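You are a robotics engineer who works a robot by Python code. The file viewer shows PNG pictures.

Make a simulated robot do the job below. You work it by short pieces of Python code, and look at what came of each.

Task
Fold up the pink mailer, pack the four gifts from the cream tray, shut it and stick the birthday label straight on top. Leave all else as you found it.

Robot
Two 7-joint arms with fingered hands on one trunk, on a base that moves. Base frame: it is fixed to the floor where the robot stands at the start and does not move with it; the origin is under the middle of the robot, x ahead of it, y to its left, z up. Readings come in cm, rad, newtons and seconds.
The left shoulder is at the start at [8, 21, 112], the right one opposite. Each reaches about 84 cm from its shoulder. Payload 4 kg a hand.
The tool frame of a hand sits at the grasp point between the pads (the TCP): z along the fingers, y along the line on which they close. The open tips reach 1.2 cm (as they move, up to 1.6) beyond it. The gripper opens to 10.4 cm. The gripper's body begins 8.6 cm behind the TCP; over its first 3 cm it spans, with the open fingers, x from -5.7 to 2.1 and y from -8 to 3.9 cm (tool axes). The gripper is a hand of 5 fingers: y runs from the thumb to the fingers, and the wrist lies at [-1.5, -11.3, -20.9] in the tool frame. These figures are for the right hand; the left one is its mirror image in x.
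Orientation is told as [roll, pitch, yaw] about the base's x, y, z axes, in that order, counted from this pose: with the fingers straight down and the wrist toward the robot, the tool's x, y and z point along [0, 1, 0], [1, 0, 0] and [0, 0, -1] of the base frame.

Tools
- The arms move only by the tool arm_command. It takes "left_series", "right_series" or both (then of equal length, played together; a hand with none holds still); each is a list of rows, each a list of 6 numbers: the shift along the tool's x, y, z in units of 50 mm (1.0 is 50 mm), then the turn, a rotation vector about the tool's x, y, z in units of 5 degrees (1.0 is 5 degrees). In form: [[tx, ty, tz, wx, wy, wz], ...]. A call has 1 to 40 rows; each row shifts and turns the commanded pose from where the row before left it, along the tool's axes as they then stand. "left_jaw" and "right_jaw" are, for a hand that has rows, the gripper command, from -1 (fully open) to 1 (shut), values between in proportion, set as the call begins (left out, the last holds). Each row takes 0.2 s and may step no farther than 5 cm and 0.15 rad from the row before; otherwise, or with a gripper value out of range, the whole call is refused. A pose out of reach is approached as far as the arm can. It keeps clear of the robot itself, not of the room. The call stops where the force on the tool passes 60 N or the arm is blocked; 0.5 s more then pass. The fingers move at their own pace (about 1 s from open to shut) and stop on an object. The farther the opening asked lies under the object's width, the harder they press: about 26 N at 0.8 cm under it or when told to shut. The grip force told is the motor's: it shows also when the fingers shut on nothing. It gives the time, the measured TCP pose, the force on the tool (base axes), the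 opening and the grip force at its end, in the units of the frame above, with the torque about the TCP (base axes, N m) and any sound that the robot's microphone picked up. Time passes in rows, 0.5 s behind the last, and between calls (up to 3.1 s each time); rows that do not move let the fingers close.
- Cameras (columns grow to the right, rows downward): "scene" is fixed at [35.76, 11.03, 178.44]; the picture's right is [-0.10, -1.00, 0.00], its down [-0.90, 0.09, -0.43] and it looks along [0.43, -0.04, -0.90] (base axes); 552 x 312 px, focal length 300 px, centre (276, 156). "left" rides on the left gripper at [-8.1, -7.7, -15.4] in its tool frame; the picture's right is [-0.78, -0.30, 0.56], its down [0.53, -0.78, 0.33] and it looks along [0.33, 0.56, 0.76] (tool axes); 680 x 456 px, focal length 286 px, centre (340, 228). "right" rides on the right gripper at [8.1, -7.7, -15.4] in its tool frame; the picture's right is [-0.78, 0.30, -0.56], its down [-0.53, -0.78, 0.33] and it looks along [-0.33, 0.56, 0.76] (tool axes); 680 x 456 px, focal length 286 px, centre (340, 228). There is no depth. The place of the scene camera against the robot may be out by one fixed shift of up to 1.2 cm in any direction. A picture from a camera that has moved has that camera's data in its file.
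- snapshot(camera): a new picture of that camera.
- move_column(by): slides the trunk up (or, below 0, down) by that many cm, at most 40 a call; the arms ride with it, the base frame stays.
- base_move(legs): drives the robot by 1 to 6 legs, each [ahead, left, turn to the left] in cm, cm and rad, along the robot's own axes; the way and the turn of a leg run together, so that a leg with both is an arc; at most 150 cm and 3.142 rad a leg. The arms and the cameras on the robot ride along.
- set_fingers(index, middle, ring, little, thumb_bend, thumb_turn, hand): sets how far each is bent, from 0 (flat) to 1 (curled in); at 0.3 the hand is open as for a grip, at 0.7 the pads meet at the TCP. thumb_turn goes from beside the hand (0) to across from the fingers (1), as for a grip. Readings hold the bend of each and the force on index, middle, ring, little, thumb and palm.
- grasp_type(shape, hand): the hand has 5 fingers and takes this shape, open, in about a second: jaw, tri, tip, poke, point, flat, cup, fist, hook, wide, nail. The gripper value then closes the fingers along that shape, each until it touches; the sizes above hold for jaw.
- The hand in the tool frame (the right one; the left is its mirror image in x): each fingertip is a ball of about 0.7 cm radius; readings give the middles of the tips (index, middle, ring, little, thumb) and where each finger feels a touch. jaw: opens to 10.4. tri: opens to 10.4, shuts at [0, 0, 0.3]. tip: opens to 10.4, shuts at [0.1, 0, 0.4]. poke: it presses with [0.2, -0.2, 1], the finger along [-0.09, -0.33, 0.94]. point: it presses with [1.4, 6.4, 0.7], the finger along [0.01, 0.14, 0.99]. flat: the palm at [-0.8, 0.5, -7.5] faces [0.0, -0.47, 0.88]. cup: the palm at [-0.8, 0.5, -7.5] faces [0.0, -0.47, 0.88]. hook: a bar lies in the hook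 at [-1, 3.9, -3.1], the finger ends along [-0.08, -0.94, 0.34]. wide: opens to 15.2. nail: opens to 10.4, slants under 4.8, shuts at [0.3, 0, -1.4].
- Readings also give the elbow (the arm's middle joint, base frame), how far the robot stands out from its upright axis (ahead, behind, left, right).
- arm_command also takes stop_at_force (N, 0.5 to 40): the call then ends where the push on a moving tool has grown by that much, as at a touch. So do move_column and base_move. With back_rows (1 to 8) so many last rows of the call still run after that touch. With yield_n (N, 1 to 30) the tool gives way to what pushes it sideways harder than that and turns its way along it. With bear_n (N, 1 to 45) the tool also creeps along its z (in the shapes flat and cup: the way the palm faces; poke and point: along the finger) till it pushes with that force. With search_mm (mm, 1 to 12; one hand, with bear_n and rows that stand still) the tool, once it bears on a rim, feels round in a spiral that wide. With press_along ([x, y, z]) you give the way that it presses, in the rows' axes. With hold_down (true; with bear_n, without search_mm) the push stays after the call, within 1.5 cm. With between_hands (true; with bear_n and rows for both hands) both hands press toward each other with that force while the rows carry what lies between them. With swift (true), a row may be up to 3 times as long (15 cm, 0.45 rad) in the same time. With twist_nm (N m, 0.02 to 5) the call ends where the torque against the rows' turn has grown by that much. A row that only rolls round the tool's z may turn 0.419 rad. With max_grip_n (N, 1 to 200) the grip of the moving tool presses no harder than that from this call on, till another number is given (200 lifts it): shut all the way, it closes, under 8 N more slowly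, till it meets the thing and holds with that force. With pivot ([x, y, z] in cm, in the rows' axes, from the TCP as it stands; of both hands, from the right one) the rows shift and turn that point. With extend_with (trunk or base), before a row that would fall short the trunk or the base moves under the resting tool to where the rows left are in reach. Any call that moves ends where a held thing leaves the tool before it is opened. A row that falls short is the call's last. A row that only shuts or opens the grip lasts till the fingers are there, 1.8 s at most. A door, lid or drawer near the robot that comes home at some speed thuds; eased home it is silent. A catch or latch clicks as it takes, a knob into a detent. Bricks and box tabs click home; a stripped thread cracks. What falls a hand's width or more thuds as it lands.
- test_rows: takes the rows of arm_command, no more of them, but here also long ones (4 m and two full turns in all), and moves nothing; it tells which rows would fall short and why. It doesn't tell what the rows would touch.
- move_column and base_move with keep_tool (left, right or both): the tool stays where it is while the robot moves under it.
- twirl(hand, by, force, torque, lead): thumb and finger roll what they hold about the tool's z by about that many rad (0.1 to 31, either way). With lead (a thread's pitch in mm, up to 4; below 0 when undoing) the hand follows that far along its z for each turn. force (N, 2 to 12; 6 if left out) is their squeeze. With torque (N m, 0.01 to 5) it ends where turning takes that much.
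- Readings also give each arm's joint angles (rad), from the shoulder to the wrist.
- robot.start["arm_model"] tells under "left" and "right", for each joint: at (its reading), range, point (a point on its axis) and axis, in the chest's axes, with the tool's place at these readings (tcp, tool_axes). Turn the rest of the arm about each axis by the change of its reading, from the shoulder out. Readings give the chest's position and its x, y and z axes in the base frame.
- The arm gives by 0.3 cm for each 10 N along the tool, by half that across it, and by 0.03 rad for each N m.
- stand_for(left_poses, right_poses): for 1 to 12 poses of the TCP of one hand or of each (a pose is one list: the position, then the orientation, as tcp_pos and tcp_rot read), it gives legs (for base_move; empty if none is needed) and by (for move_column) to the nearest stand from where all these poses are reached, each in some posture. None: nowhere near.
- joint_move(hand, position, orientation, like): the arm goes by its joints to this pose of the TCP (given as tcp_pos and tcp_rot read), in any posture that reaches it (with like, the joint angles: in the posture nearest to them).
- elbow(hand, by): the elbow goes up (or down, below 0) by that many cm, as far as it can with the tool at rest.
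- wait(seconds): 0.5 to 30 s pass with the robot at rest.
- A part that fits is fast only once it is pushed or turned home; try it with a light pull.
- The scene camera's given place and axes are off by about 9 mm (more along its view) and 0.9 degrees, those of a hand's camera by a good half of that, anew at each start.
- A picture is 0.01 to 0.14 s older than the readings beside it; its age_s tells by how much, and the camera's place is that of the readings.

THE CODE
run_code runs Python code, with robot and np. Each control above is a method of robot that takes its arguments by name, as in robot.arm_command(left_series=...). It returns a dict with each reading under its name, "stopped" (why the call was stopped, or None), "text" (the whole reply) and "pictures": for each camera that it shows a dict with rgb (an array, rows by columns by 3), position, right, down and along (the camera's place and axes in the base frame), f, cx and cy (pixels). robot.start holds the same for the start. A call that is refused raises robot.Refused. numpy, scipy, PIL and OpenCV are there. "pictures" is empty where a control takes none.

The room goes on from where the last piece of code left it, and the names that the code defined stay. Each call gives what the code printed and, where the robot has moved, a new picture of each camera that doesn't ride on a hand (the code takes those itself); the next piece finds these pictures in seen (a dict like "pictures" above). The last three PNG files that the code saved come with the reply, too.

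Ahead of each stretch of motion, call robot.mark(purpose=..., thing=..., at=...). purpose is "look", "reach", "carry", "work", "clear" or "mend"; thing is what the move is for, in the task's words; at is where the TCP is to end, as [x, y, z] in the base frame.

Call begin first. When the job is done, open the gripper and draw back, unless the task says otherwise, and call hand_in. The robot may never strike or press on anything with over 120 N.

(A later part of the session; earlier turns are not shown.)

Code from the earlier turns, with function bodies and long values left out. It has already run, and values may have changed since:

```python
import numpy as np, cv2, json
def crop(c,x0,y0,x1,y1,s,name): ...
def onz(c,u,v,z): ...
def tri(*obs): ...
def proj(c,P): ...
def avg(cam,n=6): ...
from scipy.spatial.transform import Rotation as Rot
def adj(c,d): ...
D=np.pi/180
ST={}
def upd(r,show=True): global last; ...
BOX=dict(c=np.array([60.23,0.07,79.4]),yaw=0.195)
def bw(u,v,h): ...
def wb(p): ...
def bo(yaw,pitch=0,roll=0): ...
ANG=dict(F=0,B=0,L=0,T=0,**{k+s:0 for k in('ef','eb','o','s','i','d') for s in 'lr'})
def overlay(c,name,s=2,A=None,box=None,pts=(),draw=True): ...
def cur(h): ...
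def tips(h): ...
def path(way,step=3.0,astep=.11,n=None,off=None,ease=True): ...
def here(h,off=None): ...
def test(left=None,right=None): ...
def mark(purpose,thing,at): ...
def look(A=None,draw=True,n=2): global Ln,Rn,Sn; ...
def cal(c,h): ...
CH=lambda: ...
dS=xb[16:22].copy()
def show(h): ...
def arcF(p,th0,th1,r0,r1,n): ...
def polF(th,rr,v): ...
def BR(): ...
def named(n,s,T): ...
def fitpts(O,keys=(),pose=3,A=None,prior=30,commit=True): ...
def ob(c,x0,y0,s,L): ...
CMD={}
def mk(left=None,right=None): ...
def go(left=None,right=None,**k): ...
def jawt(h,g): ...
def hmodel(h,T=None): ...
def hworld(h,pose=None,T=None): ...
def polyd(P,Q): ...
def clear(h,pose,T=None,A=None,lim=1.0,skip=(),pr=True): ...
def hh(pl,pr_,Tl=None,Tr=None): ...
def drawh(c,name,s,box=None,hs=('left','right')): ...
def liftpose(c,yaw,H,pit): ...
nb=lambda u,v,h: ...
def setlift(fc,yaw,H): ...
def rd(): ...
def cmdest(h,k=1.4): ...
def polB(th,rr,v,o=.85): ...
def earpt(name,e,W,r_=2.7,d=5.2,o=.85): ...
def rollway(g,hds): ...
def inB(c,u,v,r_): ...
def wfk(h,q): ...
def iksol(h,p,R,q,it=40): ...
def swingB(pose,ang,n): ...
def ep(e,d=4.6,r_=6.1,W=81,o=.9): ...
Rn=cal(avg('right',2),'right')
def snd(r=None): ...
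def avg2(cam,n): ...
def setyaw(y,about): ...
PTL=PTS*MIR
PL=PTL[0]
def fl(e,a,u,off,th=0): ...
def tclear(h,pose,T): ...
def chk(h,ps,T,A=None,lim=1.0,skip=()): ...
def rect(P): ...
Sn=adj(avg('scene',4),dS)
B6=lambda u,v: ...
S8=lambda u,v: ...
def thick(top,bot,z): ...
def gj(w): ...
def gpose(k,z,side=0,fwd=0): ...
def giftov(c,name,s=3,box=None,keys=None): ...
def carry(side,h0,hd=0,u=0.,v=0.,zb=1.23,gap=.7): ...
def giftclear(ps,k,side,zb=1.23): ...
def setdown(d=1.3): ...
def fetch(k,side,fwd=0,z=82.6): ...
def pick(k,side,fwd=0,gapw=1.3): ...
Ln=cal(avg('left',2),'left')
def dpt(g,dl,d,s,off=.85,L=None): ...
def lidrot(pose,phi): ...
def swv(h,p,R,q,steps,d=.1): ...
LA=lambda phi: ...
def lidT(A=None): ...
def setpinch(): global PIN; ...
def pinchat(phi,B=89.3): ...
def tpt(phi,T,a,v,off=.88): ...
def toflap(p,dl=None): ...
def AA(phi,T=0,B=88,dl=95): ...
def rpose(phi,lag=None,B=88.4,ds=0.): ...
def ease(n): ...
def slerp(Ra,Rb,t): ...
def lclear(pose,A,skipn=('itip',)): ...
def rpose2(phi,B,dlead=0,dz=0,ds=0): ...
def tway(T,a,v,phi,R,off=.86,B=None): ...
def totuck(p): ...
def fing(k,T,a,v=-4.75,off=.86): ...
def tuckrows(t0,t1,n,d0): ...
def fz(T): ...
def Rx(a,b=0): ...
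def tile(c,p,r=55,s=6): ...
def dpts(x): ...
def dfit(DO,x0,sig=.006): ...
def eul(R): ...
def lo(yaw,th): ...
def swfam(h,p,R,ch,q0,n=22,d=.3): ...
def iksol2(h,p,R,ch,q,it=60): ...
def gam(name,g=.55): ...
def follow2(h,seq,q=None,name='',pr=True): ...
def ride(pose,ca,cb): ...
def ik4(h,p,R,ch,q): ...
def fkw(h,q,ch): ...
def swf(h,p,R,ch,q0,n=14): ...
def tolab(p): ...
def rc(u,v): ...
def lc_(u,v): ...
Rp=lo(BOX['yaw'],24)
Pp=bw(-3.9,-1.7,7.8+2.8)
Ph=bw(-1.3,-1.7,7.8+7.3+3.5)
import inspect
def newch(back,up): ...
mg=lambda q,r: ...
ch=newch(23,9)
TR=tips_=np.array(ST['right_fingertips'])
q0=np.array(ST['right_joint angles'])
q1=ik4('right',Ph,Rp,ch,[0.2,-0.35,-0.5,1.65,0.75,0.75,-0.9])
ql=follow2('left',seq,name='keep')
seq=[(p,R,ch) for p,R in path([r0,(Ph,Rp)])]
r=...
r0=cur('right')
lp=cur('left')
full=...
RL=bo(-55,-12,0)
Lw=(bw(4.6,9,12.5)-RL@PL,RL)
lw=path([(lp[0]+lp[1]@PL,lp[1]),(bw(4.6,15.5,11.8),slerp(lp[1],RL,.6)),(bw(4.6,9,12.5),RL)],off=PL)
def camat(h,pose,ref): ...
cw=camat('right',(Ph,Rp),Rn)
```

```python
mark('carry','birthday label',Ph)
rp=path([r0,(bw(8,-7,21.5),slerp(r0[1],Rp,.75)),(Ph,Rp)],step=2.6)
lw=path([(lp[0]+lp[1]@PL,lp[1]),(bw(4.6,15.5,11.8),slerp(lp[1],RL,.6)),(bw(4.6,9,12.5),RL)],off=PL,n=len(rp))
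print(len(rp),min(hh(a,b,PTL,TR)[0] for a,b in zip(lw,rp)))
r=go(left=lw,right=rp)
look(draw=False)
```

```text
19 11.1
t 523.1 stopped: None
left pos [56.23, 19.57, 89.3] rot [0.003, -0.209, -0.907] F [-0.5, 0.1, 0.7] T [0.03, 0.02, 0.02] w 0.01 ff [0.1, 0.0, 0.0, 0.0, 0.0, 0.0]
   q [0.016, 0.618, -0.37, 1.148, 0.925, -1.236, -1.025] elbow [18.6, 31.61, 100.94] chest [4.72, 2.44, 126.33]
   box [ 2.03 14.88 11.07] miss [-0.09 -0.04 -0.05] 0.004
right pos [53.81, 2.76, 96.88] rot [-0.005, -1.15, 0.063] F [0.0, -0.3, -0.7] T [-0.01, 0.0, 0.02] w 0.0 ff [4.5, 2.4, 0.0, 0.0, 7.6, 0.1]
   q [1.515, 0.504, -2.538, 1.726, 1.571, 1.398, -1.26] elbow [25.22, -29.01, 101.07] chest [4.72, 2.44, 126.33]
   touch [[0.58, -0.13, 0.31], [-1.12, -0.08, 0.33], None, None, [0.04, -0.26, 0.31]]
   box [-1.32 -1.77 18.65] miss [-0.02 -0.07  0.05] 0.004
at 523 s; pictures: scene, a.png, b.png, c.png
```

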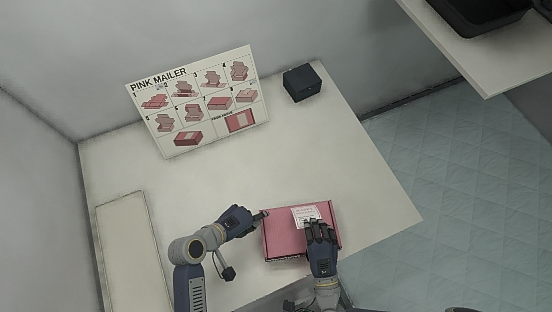

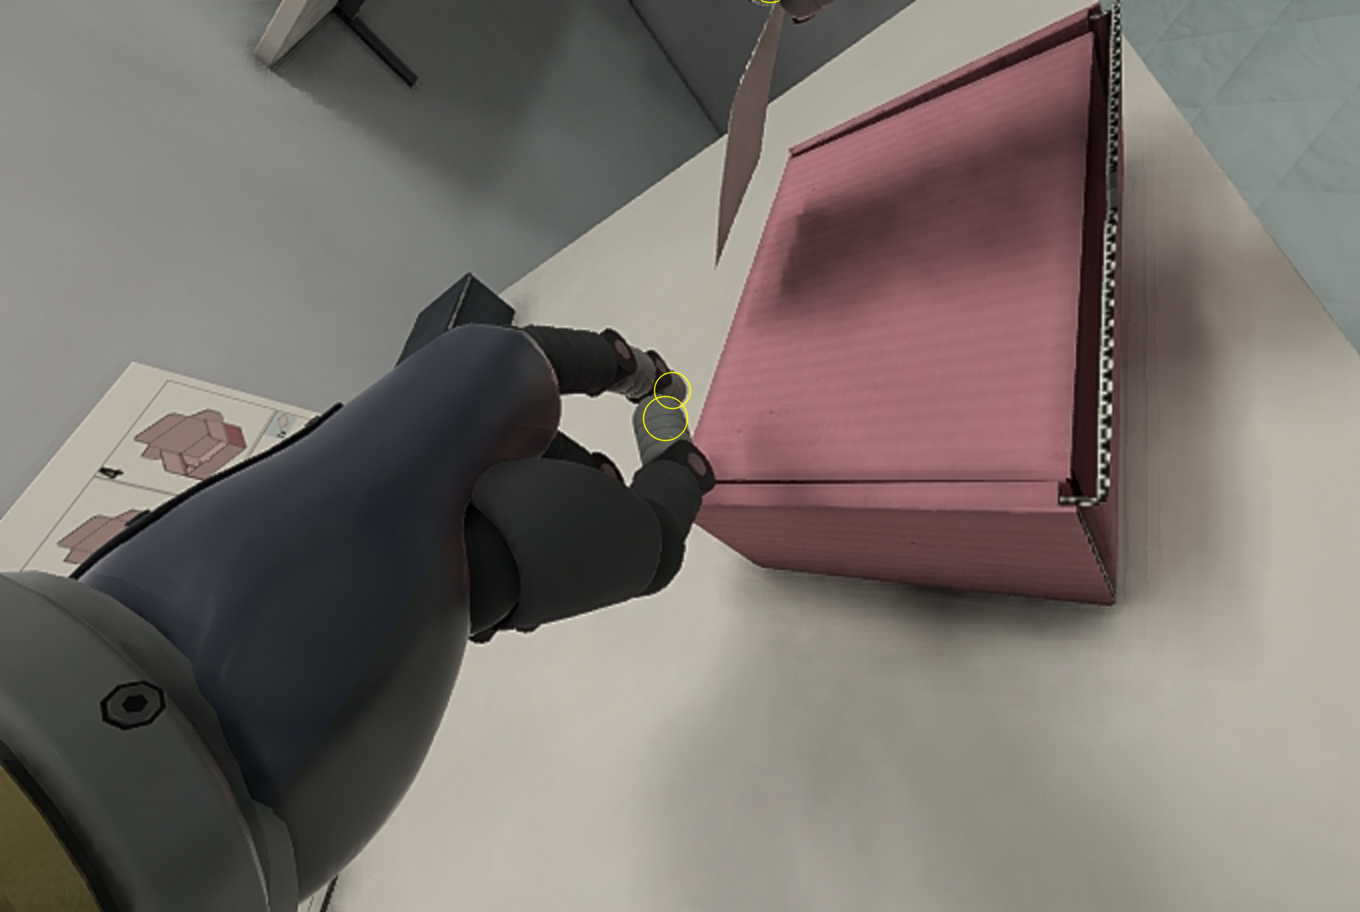

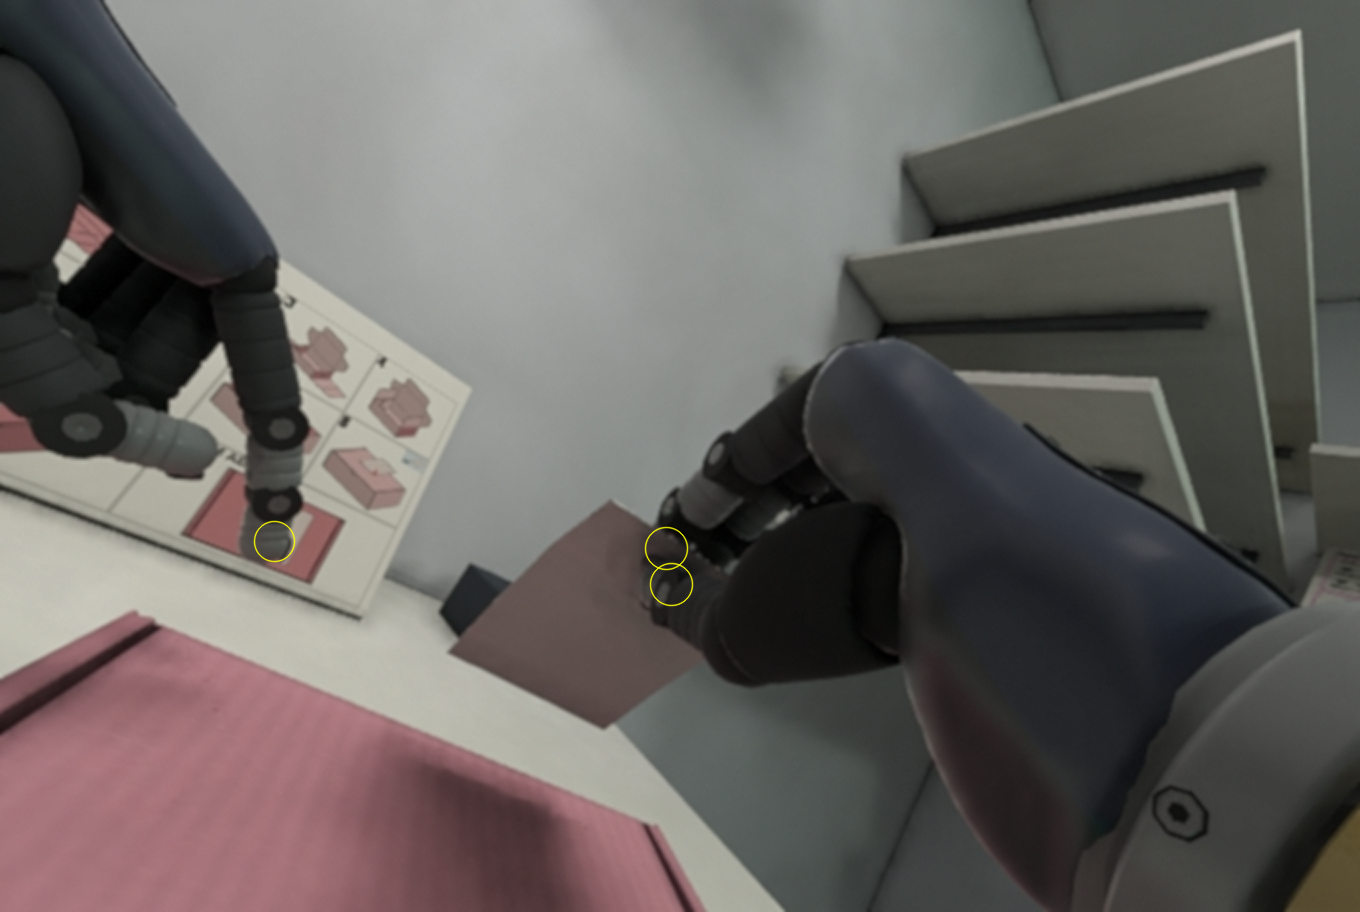

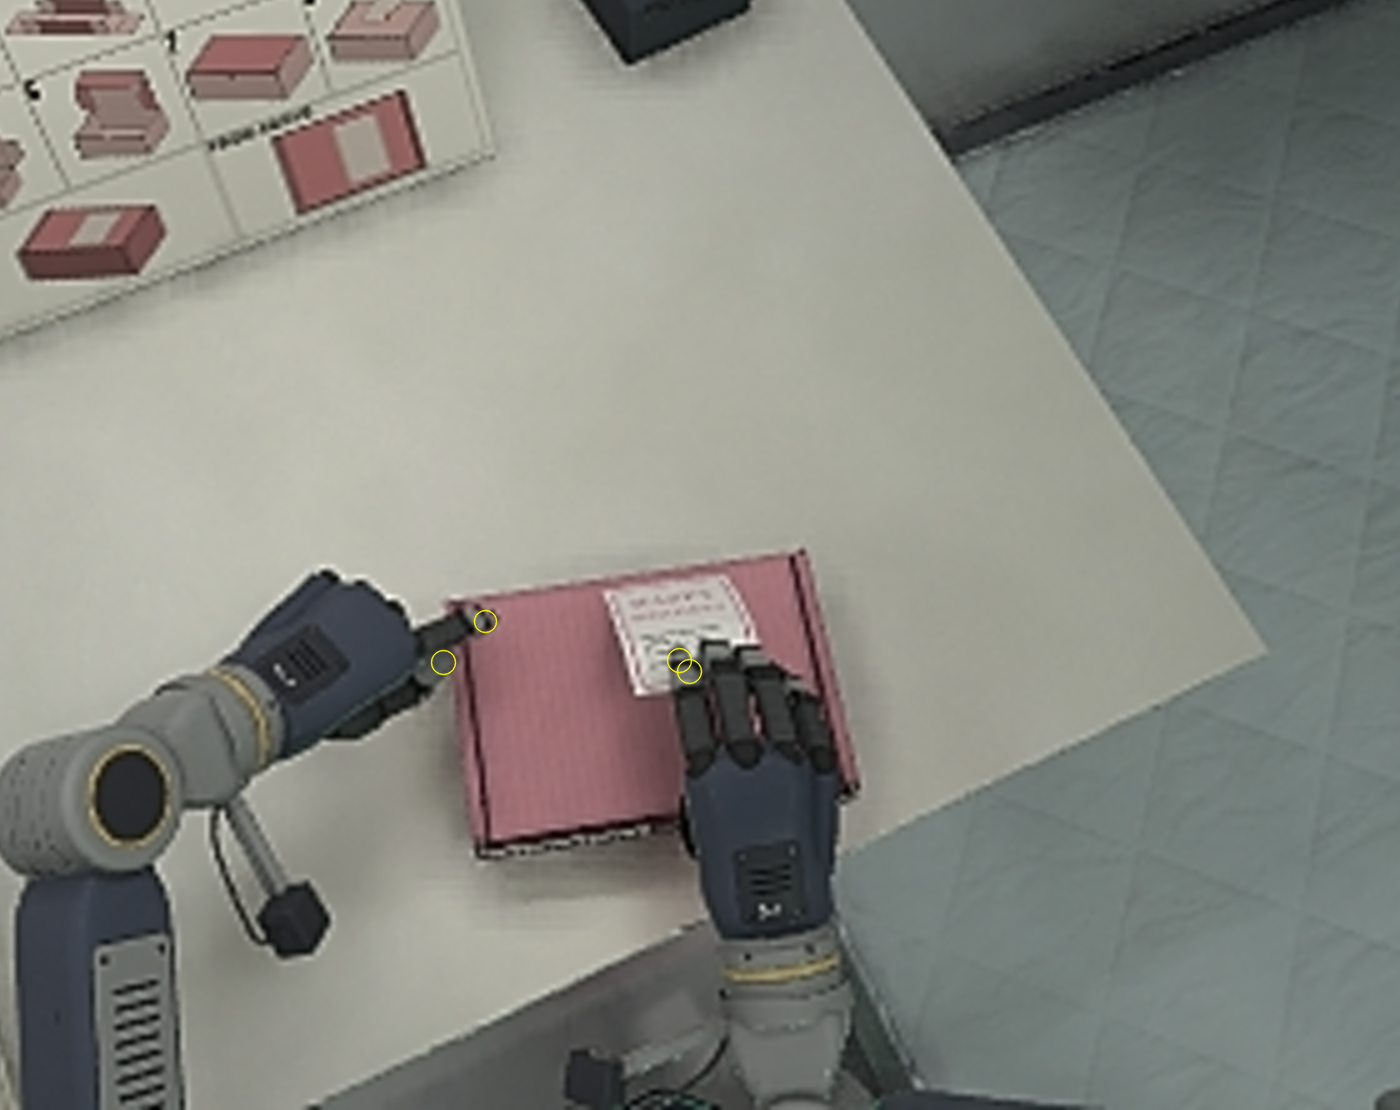

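```python
Ln=cal(avg('left',4),'left');Rn=cal(avg('right',4),'right');Sn=adj(avg('scene',5),dS)
crop(Ln,330,0,430,150,7,'a.png'); crop(Rn,210,235,370,380,7,'b.png'); crop(Sn,255,192,345,267,14,'c.png')
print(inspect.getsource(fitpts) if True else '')
```

```text
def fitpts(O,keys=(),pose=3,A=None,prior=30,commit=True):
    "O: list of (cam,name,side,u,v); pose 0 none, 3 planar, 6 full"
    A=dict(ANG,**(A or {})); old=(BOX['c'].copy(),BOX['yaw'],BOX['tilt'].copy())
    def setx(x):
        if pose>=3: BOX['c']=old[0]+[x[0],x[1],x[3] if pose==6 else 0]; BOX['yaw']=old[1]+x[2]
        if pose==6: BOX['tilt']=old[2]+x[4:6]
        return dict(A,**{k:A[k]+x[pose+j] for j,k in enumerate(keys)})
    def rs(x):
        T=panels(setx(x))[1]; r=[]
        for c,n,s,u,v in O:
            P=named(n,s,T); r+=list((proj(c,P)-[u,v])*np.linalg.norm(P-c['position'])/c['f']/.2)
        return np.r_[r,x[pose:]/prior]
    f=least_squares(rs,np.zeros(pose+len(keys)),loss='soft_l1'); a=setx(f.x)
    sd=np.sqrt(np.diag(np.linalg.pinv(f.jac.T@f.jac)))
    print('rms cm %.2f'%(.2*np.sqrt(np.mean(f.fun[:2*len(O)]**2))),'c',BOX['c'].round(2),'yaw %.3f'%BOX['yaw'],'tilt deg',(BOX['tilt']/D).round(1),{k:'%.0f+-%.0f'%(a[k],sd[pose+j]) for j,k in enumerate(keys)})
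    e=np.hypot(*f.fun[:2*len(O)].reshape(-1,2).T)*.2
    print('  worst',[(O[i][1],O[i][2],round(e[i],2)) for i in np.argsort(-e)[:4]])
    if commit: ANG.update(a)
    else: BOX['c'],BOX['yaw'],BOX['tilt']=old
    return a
at 523 s; pictures: a.png, b.png, c.png
```

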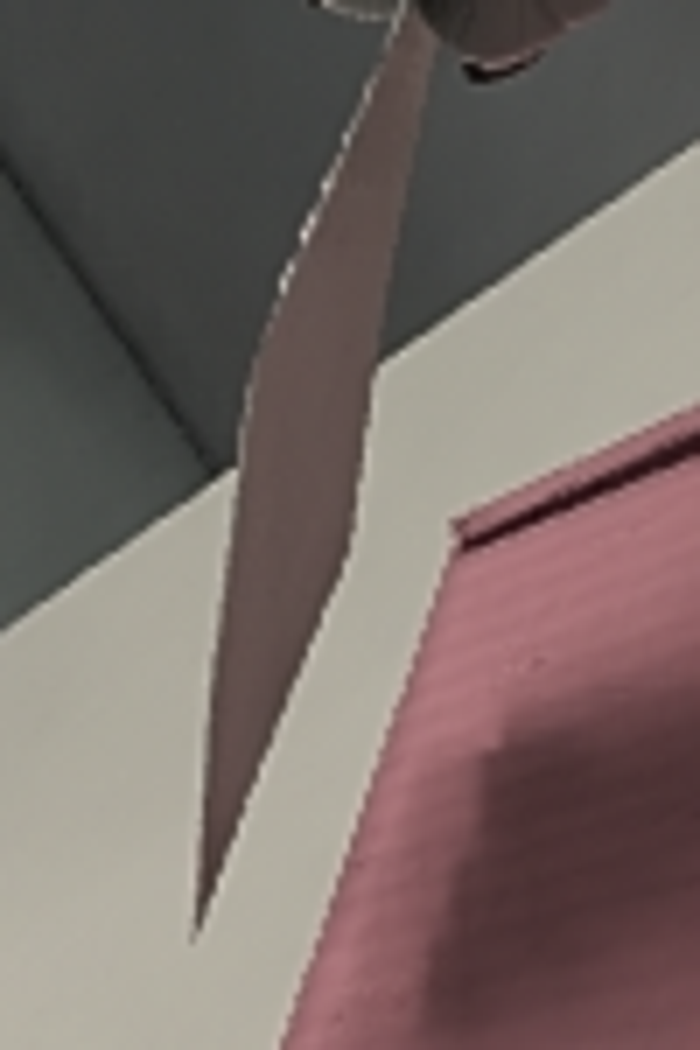

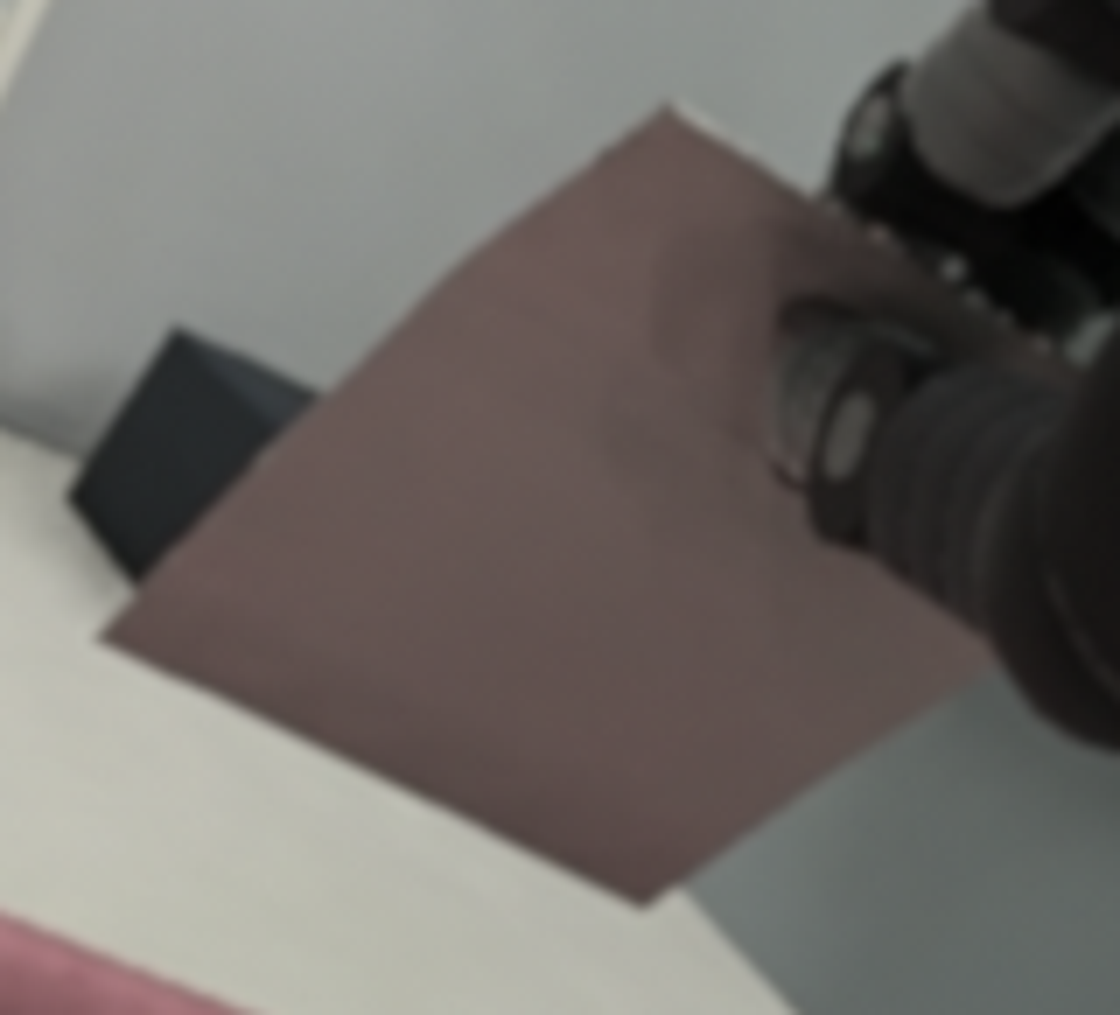

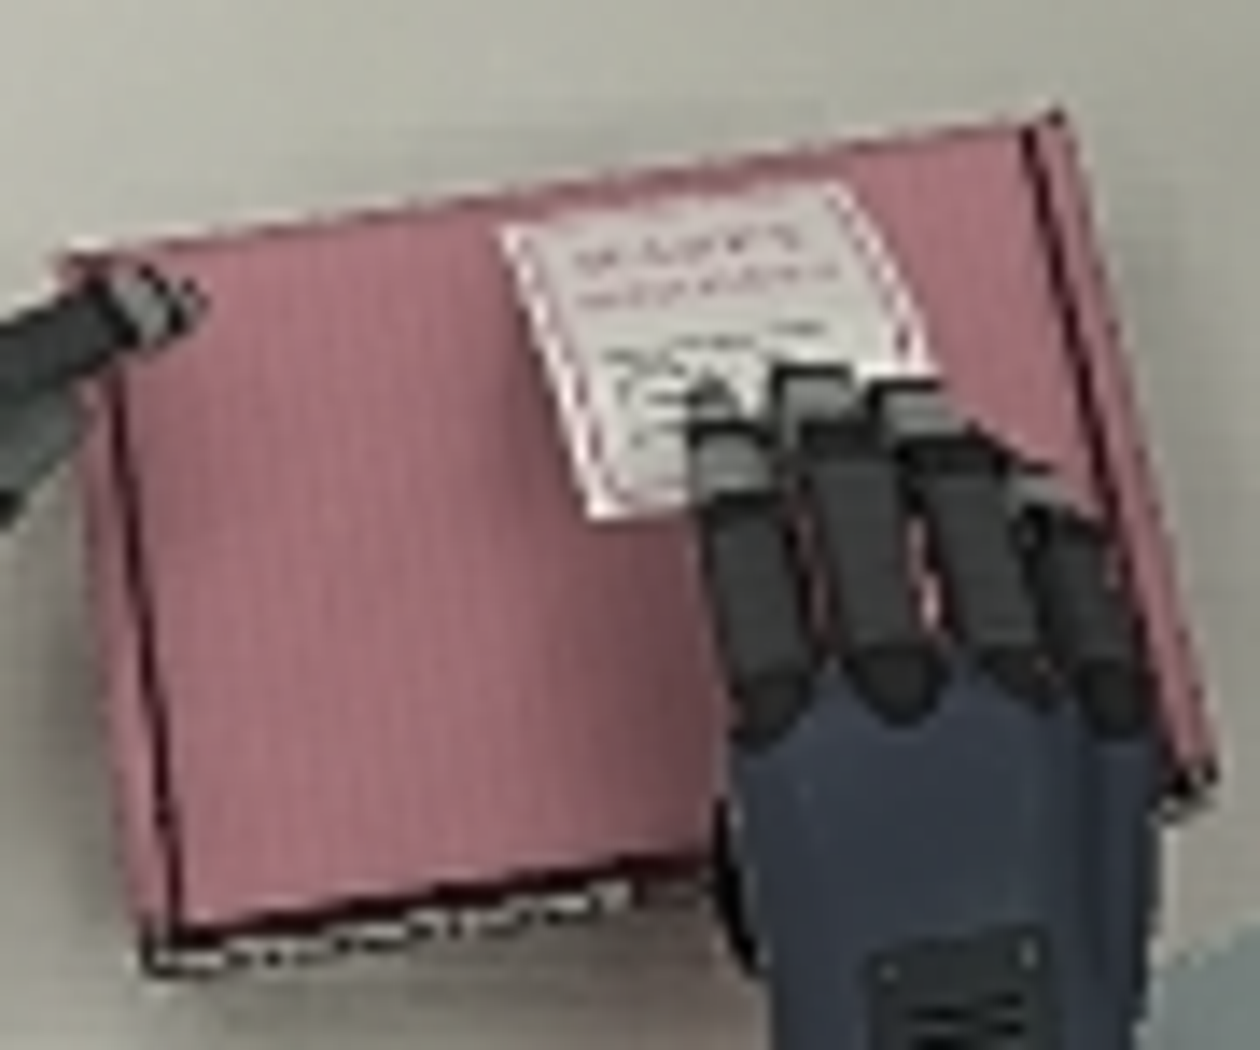

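```python
Pts={'FL':[(Ln,357.6,134.6),(Rn,223.6,326.0),(Sn,290.6,208.3)],'FR':[(Ln,380.7,77.9),(Rn,302.1,365.3),(Sn,314.9,204.9)],'NL':[(Rn,305.4,249.0),(Sn,297.1,229.3)],'KL':[(Ln,365.7,54),(Rn,274.3,273.6)],
'lidBL':[(Rn,79,312.5),(Sn,263,210.2)],'lidBR':[(Rn,322.5,412),(Ln,395.4,78.9),(Sn,328.2,200.9)],'lidFL':[(Ln,535,239.5),(Sn,268.2,258.6)],'lidFR':[(Ln,547,16.5),(Sn,245+932/10,185+626/10)]}
W={}
for k,o in Pts.items():
    p,e=tri(*o); W[k]=wb(p); print(k,wb(p).round(2),e,'tool',(cur('right')[1].T@(p-cur('right')[0])).round(2))
    if len(o)==3:
        for i in range(3):
            p,e=tri(*[o[j] for j in range(3) if j!=i]); print('      w/o',i,wb(p).round(2),e)
an=lambda a,b:(np.degrees(np.arctan2((W[a]-W[b])[0],(W[a]-W[b])[1])).round(1),np.linalg.norm(W[a]-W[b]).round(2))
print('far edge',an('FL','FR'),'lid back',an('lidBL','lidBR'),'lid front',an('lidFL','lidFR'))
print('left edge',np.degrees(np.arctan2((W['FL']-W['NL'])[1],(W['FL']-W['NL'])[0])).round(1),'lid left',np.degrees(np.arctan2((W['lidBL']-W['lidFL'])[1],(W['lidBL']-W['lidFL'])[0])).round(1),'lid right',np.degrees(np.arctan2((W['lidBR']-W['lidFR'])[1],(W['lidBR']-W['lidFR'])[0])).round(1))
print('seg1',np.linalg.norm(W['KL']-W['NL']).round(2),'rest',np.linalg.norm(W['FL']-W['KL']).round(2))
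```

```text
FL [ 5.67  1.82 11.44] [0.17 0.19 0.09] tool [ 3.58 -3.71  9.33]
      w/o 0 [ 5.68  1.84 11.3 ] [0.11 0.11]
      w/o 1 [ 5.63  1.79 11.63] [0.07 0.07]
      w/o 2 [ 5.71  1.86 11.44] [0.17 0.17]
FR [ 5.63 -5.79 11.28] [0.18 0.2  0.03] tool [-4.03 -3.9   9.34]
      w/o 0 [ 5.7  -5.78 11.09] [0.07 0.07]
      w/o 1 [ 5.57 -5.78 11.49] [0.01 0.01]
      w/o 2 [ 5.58 -5.73 11.3 ] [0.19 0.19]
NL [-2.42  1.69 19.18] [0.13 0.13] tool [ 3.46  0.05 -1.21]
KL [ 0.86  1.77 17.12] [0.2 0.2] tool [ 3.53 -0.5   2.62]
lidBL [ 7.26 10.53  7.65] [0.31 0.31] tool [12.29 -6.5  12.35]
lidBR [  7.24 -10.86   7.79] [0.15 0.15 0.02] tool [-9.09 -6.44 12.23]
      w/o 0 [  7.18 -10.81   7.98] [0.02 0.02]
      w/o 1 [  7.28 -10.87   7.63] [0.04 0.04]
      w/o 2 [  7.27 -10.89   7.77] [0.15 0.15]
lidFL [-7.36 10.55  7.67] [0.08 0.08] tool [ 12.35 -12.45  -1.  ]
lidFR [ -7.33 -10.75   7.4 ] [0.02 0.02] tool [ -8.94 -12.75  -0.9 ]
far edge (np.float64(0.3), np.float64(7.61)) lid back (np.float64(0.1), np.float64(21.38)) lid front (np.float64(-0.1), np.float64(21.3))
left edge 0.9 lid left -0.1 lid right -0.4
seg1 3.87 rest 7.44
at 523 s; pictures: none, as the robot has not moved
```

```python
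TR=np.array(ST['right_fingertips'])
FE=np.array([5.65,7.82]); VT=-1.85
def lay(phi,th,dz=0):
    hg=FE+7.5*np.array([-np.cos(phi*D),np.sin(phi*D)]); a=-(th-24)*D
    o=np.array([[np.cos(a),-np.sin(a)],[np.sin(a),np.cos(a)]])@np.array([2.18,-1.53]); t=hg-o
    return bw(t[0],VT,t[1]+dz),lo(BOX['yaw'],th)
for phi,th in[(49.5,24),(40,24),(30,24),(20,25),(12,27),(8,24),(6,28),(5,30),(3,33),(2,36)]:
    ps=lay(phi,th); print(phi,th,wb(ps[0]).round(2),clear('right',ps,TR,ANG,lim=1.5,pr=False))
way=[cur('right')]+[lay(*x) for x in[(49.5,24),(40,24),(30,24),(20,25),(12,28),(5,31)]]
full=path(way,step=1.2); test(right=full); follow2('right',[(p,R,CH()) for p,R in full])
for g in(1,.8,.6,.4,.2):
    print(g,jawt('right',g)[[0,4]].round(2).tolist(),clear('right',lay(5,31),jawt('right',g),ANG,lim=1.5,pr=False))
```

```text
49.5 24 [-1.4  -1.85 15.05] []
40 24 [-2.28 -1.85 14.17] []
30 24 [-3.03 -1.85 13.1 ] []
20 25 [-3.55 -1.85 11.95] []
12 27 [-3.78 -1.85 11.02] [('F', 'thumb', np.float64(1.3)), ('L', 'thumb', np.float64(1.4)), ('T', 'thumb', np.float64(1.4))]
8 24 [-3.96 -1.85 10.39] [('F', 'thumb', np.float64(0.5)), ('L', 'thumb', np.float64(0.6)), ('T', 'thumb', np.float64(0.6))]
6 28 [-3.88 -1.85 10.28] [('F', 'thumb', np.float64(0.7)), ('L', 'thumb', np.float64(0.7)), ('T', 'thumb', np.float64(0.7))]
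5 30 [-3.83 -1.85 10.22] [('F', 'thumb', np.float64(0.7)), ('L', 'thumb', np.float64(0.8)), ('T', 'thumb', np.float64(0.8))]
3 33 [-3.75 -1.85 10.06] [('F', 'thumb', np.float64(0.8)), ('L', 'thumb', np.float64(0.8)), ('T', 'thumb', np.float64(0.8))]
2 36 [-3.66 -1.85 10.03] [('F', 'thumb', np.float64(1.0)), ('L', 'thumb', np.float64(0.9)), ('T', 'thumb', np.float64(1.0))]
every row is in reach
right fingertips at the last pose, as now bent (base frame): [[51.9, 3.3, 88.4], [52.0, 1.6, 88.4], [51.6, 0.0, 88.5], [50.6, -1.6, 89.0], [51.2, 2.7, 87.5]]
 right margin -0.09 j3 @10/11 err 0.0 box 13.0 table 12.9 q [ 1.52  0.46 -2.66  1.54  1.63  1.46 -1.12] el [ 25. -28. 100.] wrist rel [ 20. -11. -37.]
1 [[0.6, 0.7, 0.4], [0.0, -0.8, 0.3]] [('F', 'thumb', np.float64(0.8)), ('L', 'thumb', np.float64(0.8)), ('T', 'thumb', np.float64(0.8))]
0.8 [[0.6, 1.22, 0.39], [0.0, -1.32, 0.29]] [('F', 'thumb', np.float64(0.4)), ('L', 'thumb', np.float64(0.4)), ('T', 'thumb', np.float64(0.5))]
0.6 [[0.6, 1.74, 0.38], [0.0, -1.84, 0.28]] [('F', 'thumb', np.float64(0.2)), ('L', 'thumb', np.float64(0.1)), ('T', 'thumb', np.float64(0.1))]
0.4 [[0.6, 2.26, 0.37], [0.0, -2.36, 0.27]] [('F', 'thumb', np.float64(-0.1)), ('L', 'thumb', np.float64(-0.3)), ('T', 'thumb', np.float64(-0.2))]
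0.2 [[0.6, 2.78, 0.36], [0.0, -2.88, 0.26]] [('F', 'thumb', np.float64(-0.5)), ('L', 'thumb', np.float64(-0.7)), ('T', 'thumb', np.float64(-0.5))]
at 523 s; pictures: scene
```

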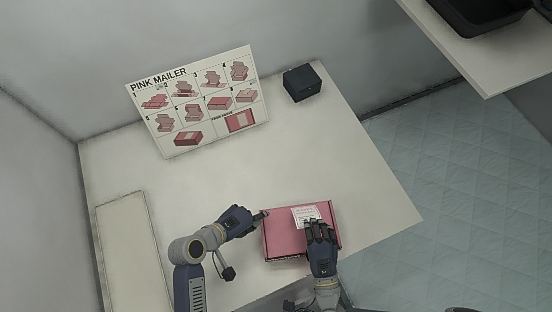

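```python
way=[cur('right')]+[lay(*x) for x in[(49.5,24),(40,24),(30,24),(22,25)]]
rp=path(way,step=.8); print(len(rp))
mark('carry','birthday label',lay(5,31)[0])
r=go(right=rp); print(r.get('heard'))
CMD['right']=rp[-1]
look(draw=False)
```

```text
12
t 526.0 stopped: None
right pos [51.67, 2.56, 90.34] rot [0.001, -1.14, 0.05] F [0.1, 0.6, -0.1] T [0.03, 0.01, 0.0] w 0.0 ff [4.5, 2.4, 0.1, 0.0, 7.4, 0.0]
   q [1.288, 0.515, -2.567, 1.511, 1.662, 1.625, -1.086] elbow [28.67, -27.66, 101.21] chest [4.74, 2.45, 126.28]
   touch [[0.61, -0.08, 0.3], [-1.13, -0.08, 0.31], None, None, [-0.01, -0.22, 0.33]]
   box [-3.47 -1.85 12.11] miss [-0.01  0.   -0.09] 0.007
None
at 526 s; pictures: scene, a.png, b.png, c.png
```

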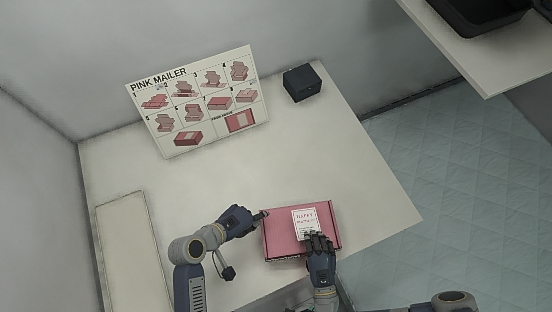

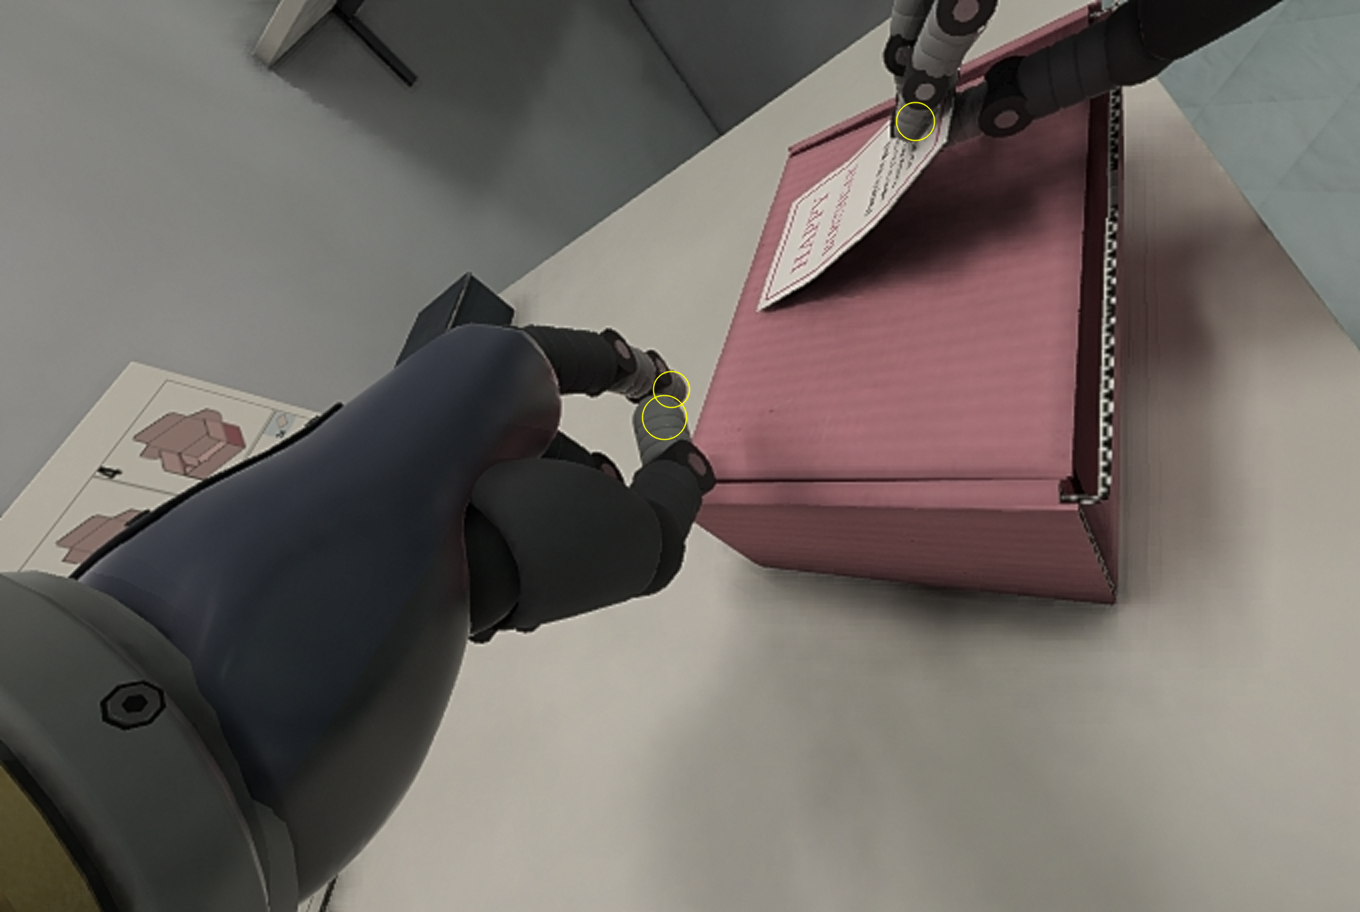

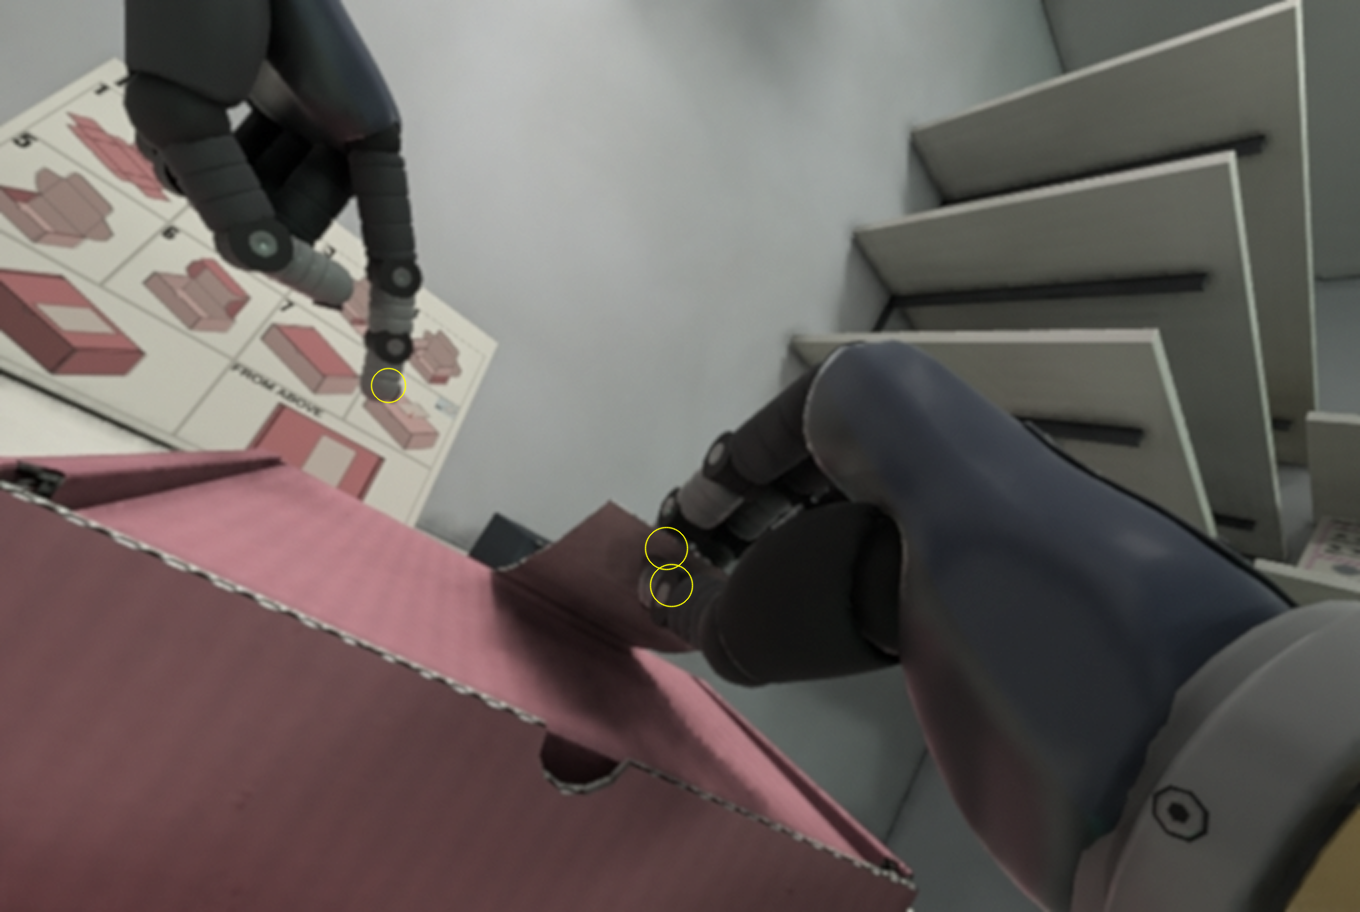

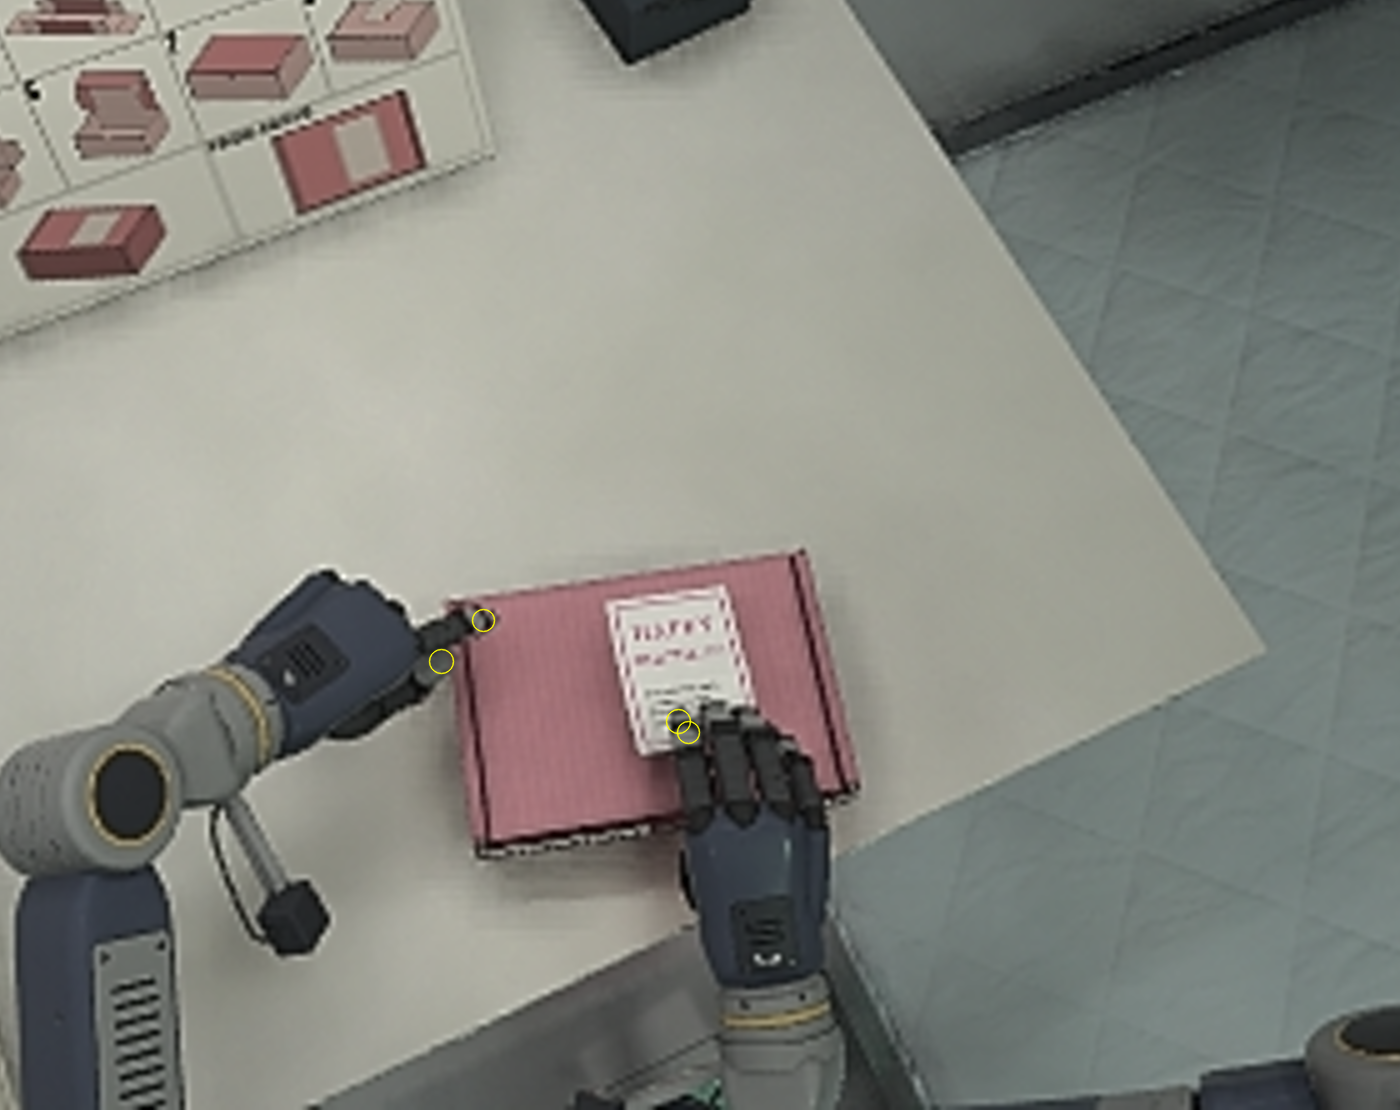

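```python
Ln=cal(avg('left',4),'left');Sn=adj(avg('scene',5),dS)
crop(Ln,365,35,495,175,7,'a.png'); crop(Sn,255,192,345,267,14,'c.png')
for k,o in {'FL':[(Ln,379,155.5),(Sn,291,210.2)],'FR':[(Ln,397.5,99),(Sn,315,207.2)],'NL':[(Rn,305,250),(Sn,297.6,241.2)]}.items():
    p,e=tri(*o); print(k,wb(p).round(2),e,[wb(onz(*x,78.23+7.82)).round(2) for x in o])
```

```text
FL [5.86 1.43 8.07] [0.05 0.05] [array([6.06, 1.14, 7.82]), array([5.97, 1.44, 7.82])]
FR [ 5.66 -6.21  8.22] [0.04 0.04] [array([ 6.01, -6.84,  7.82]), array([ 5.8 , -6.26,  7.82])]
NL [-4.49  1.57 12.62] [0.13 0.13] [array([-83.05,  24.4 ,   7.82]), array([-3.77,  1.05,  7.82])]
at 526 s; pictures: a.png, c.png
```

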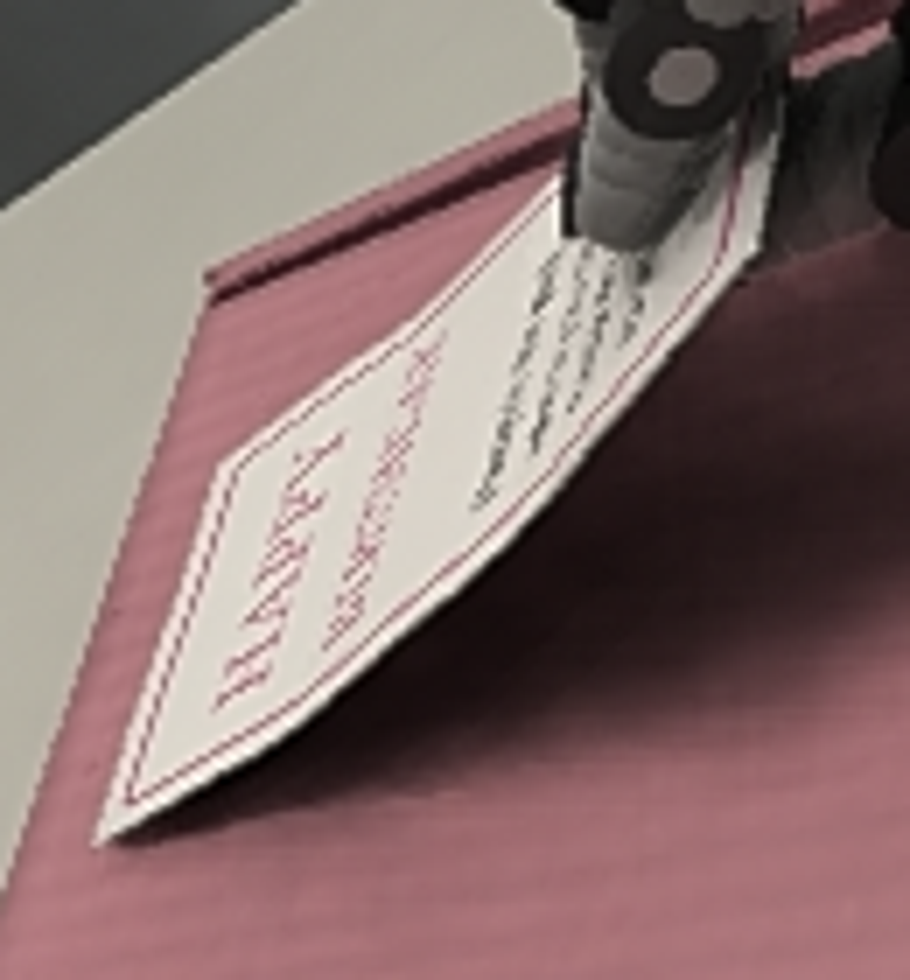

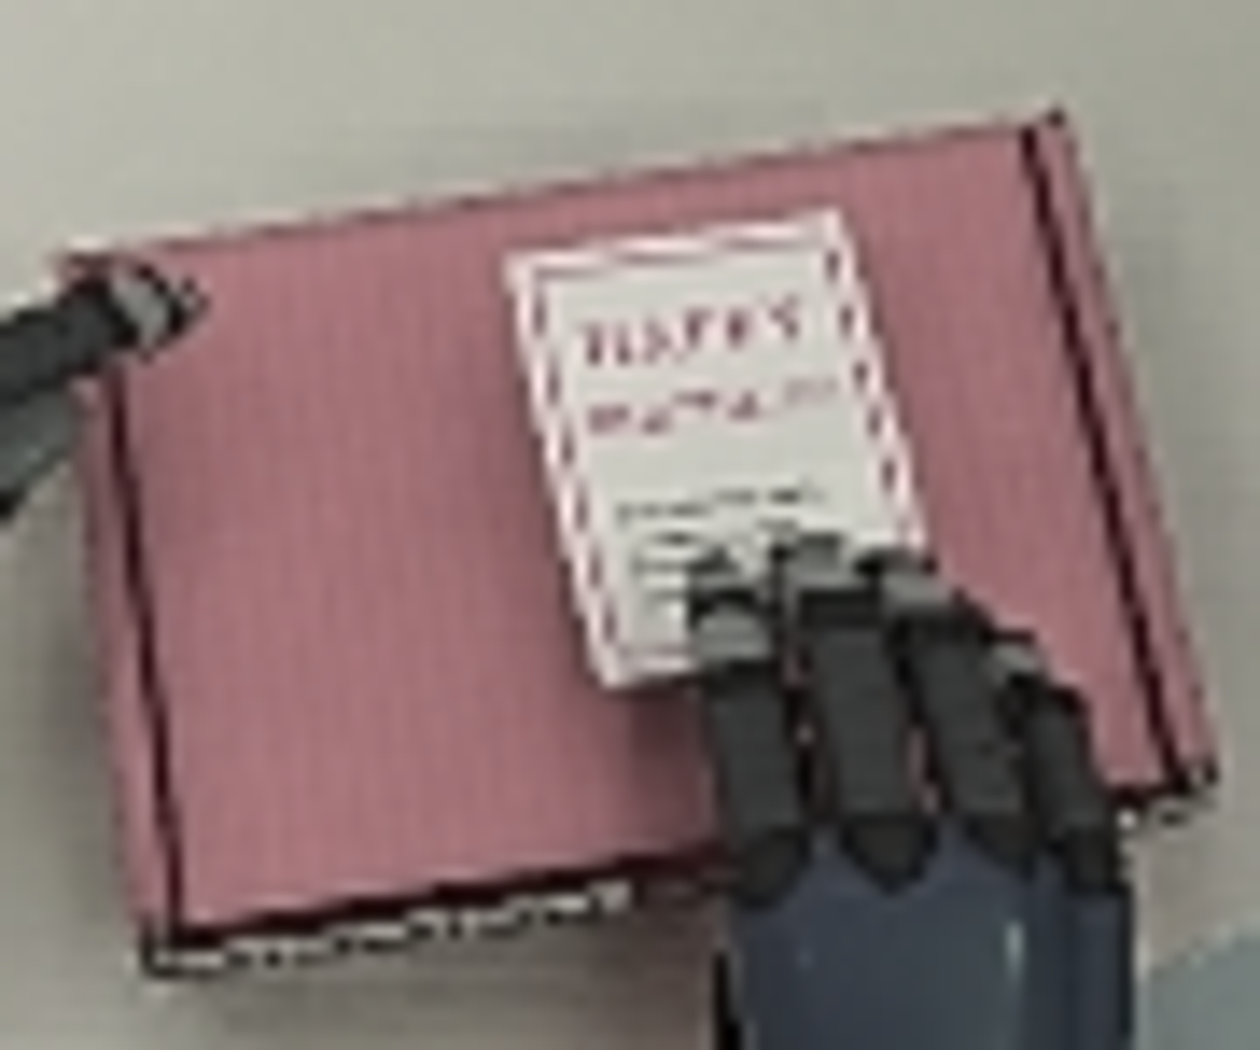

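```python
way=[CMD['right']]+[lay(*x) for x in[(12,28),(5,31)]]
lw=path([here('left',PL),(bw(4.8,2,11.7),RL),(bw(4.8,-2.3,10.0),RL)],off=PL,step=1.6)
rp=path(way,n=len(lw)-2); rp+= [rp[-1]]*2
print(len(lw),min(hh(a,b,PTL,TR)[0] for a,b in zip(lw,rp))); chk('left',lw,PTL,ANG,lim=2.0)
mark('carry','birthday label',rp[-1][0])
r=go(left=lw,right=rp); print(r.get('heard'))
CMD['right']=rp[-1]; CMD['left']=lw[-1]
look(draw=False)
```

```text
10 4.4
left clear {'L': (1.5, 'itip', 9)}
t 528.6 stopped: None
left pos [57.19, 8.34, 87.01] rot [0.003, -0.207, -0.907] F [0.3, 0.2, 0.5] T [0.05, -0.01, -0.03] w 0.01 ff [0.0, 0.0, 0.0, 0.1, 0.0, 0.0]
   q [-0.216, 0.62, -0.424, 1.08, 0.843, -1.016, -0.846] elbow [19.6, 28.41, 100.92] chest [4.66, 2.42, 126.38]
   box [2.36 3.62 8.78] miss [0.04 0.   0.16] 0.004
right pos [51.49, 2.78, 88.35] rot [0.007, -1.034, 0.044] F [-0.1, -1.3, -0.4] T [0.02, -0.01, 0.01] w 0.0 ff [4.5, 2.2, 0.0, 0.1, 7.2, 0.1]
   q [1.241, 0.529, -2.564, 1.531, 1.784, 1.616, -1.094] elbow [29.48, -27.35, 101.49] chest [4.66, 2.42, 126.38]
   touch [[0.61, -0.08, 0.29], [-1.24, -0.14, 0.34], None, None, [-0.06, -0.15, 0.34]]
   box [-3.64 -1.62 10.12] miss [ 0.15  0.24 -0.14] 0.008
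None
at 529 s; pictures: scene, a.png, b.png, c.png
```

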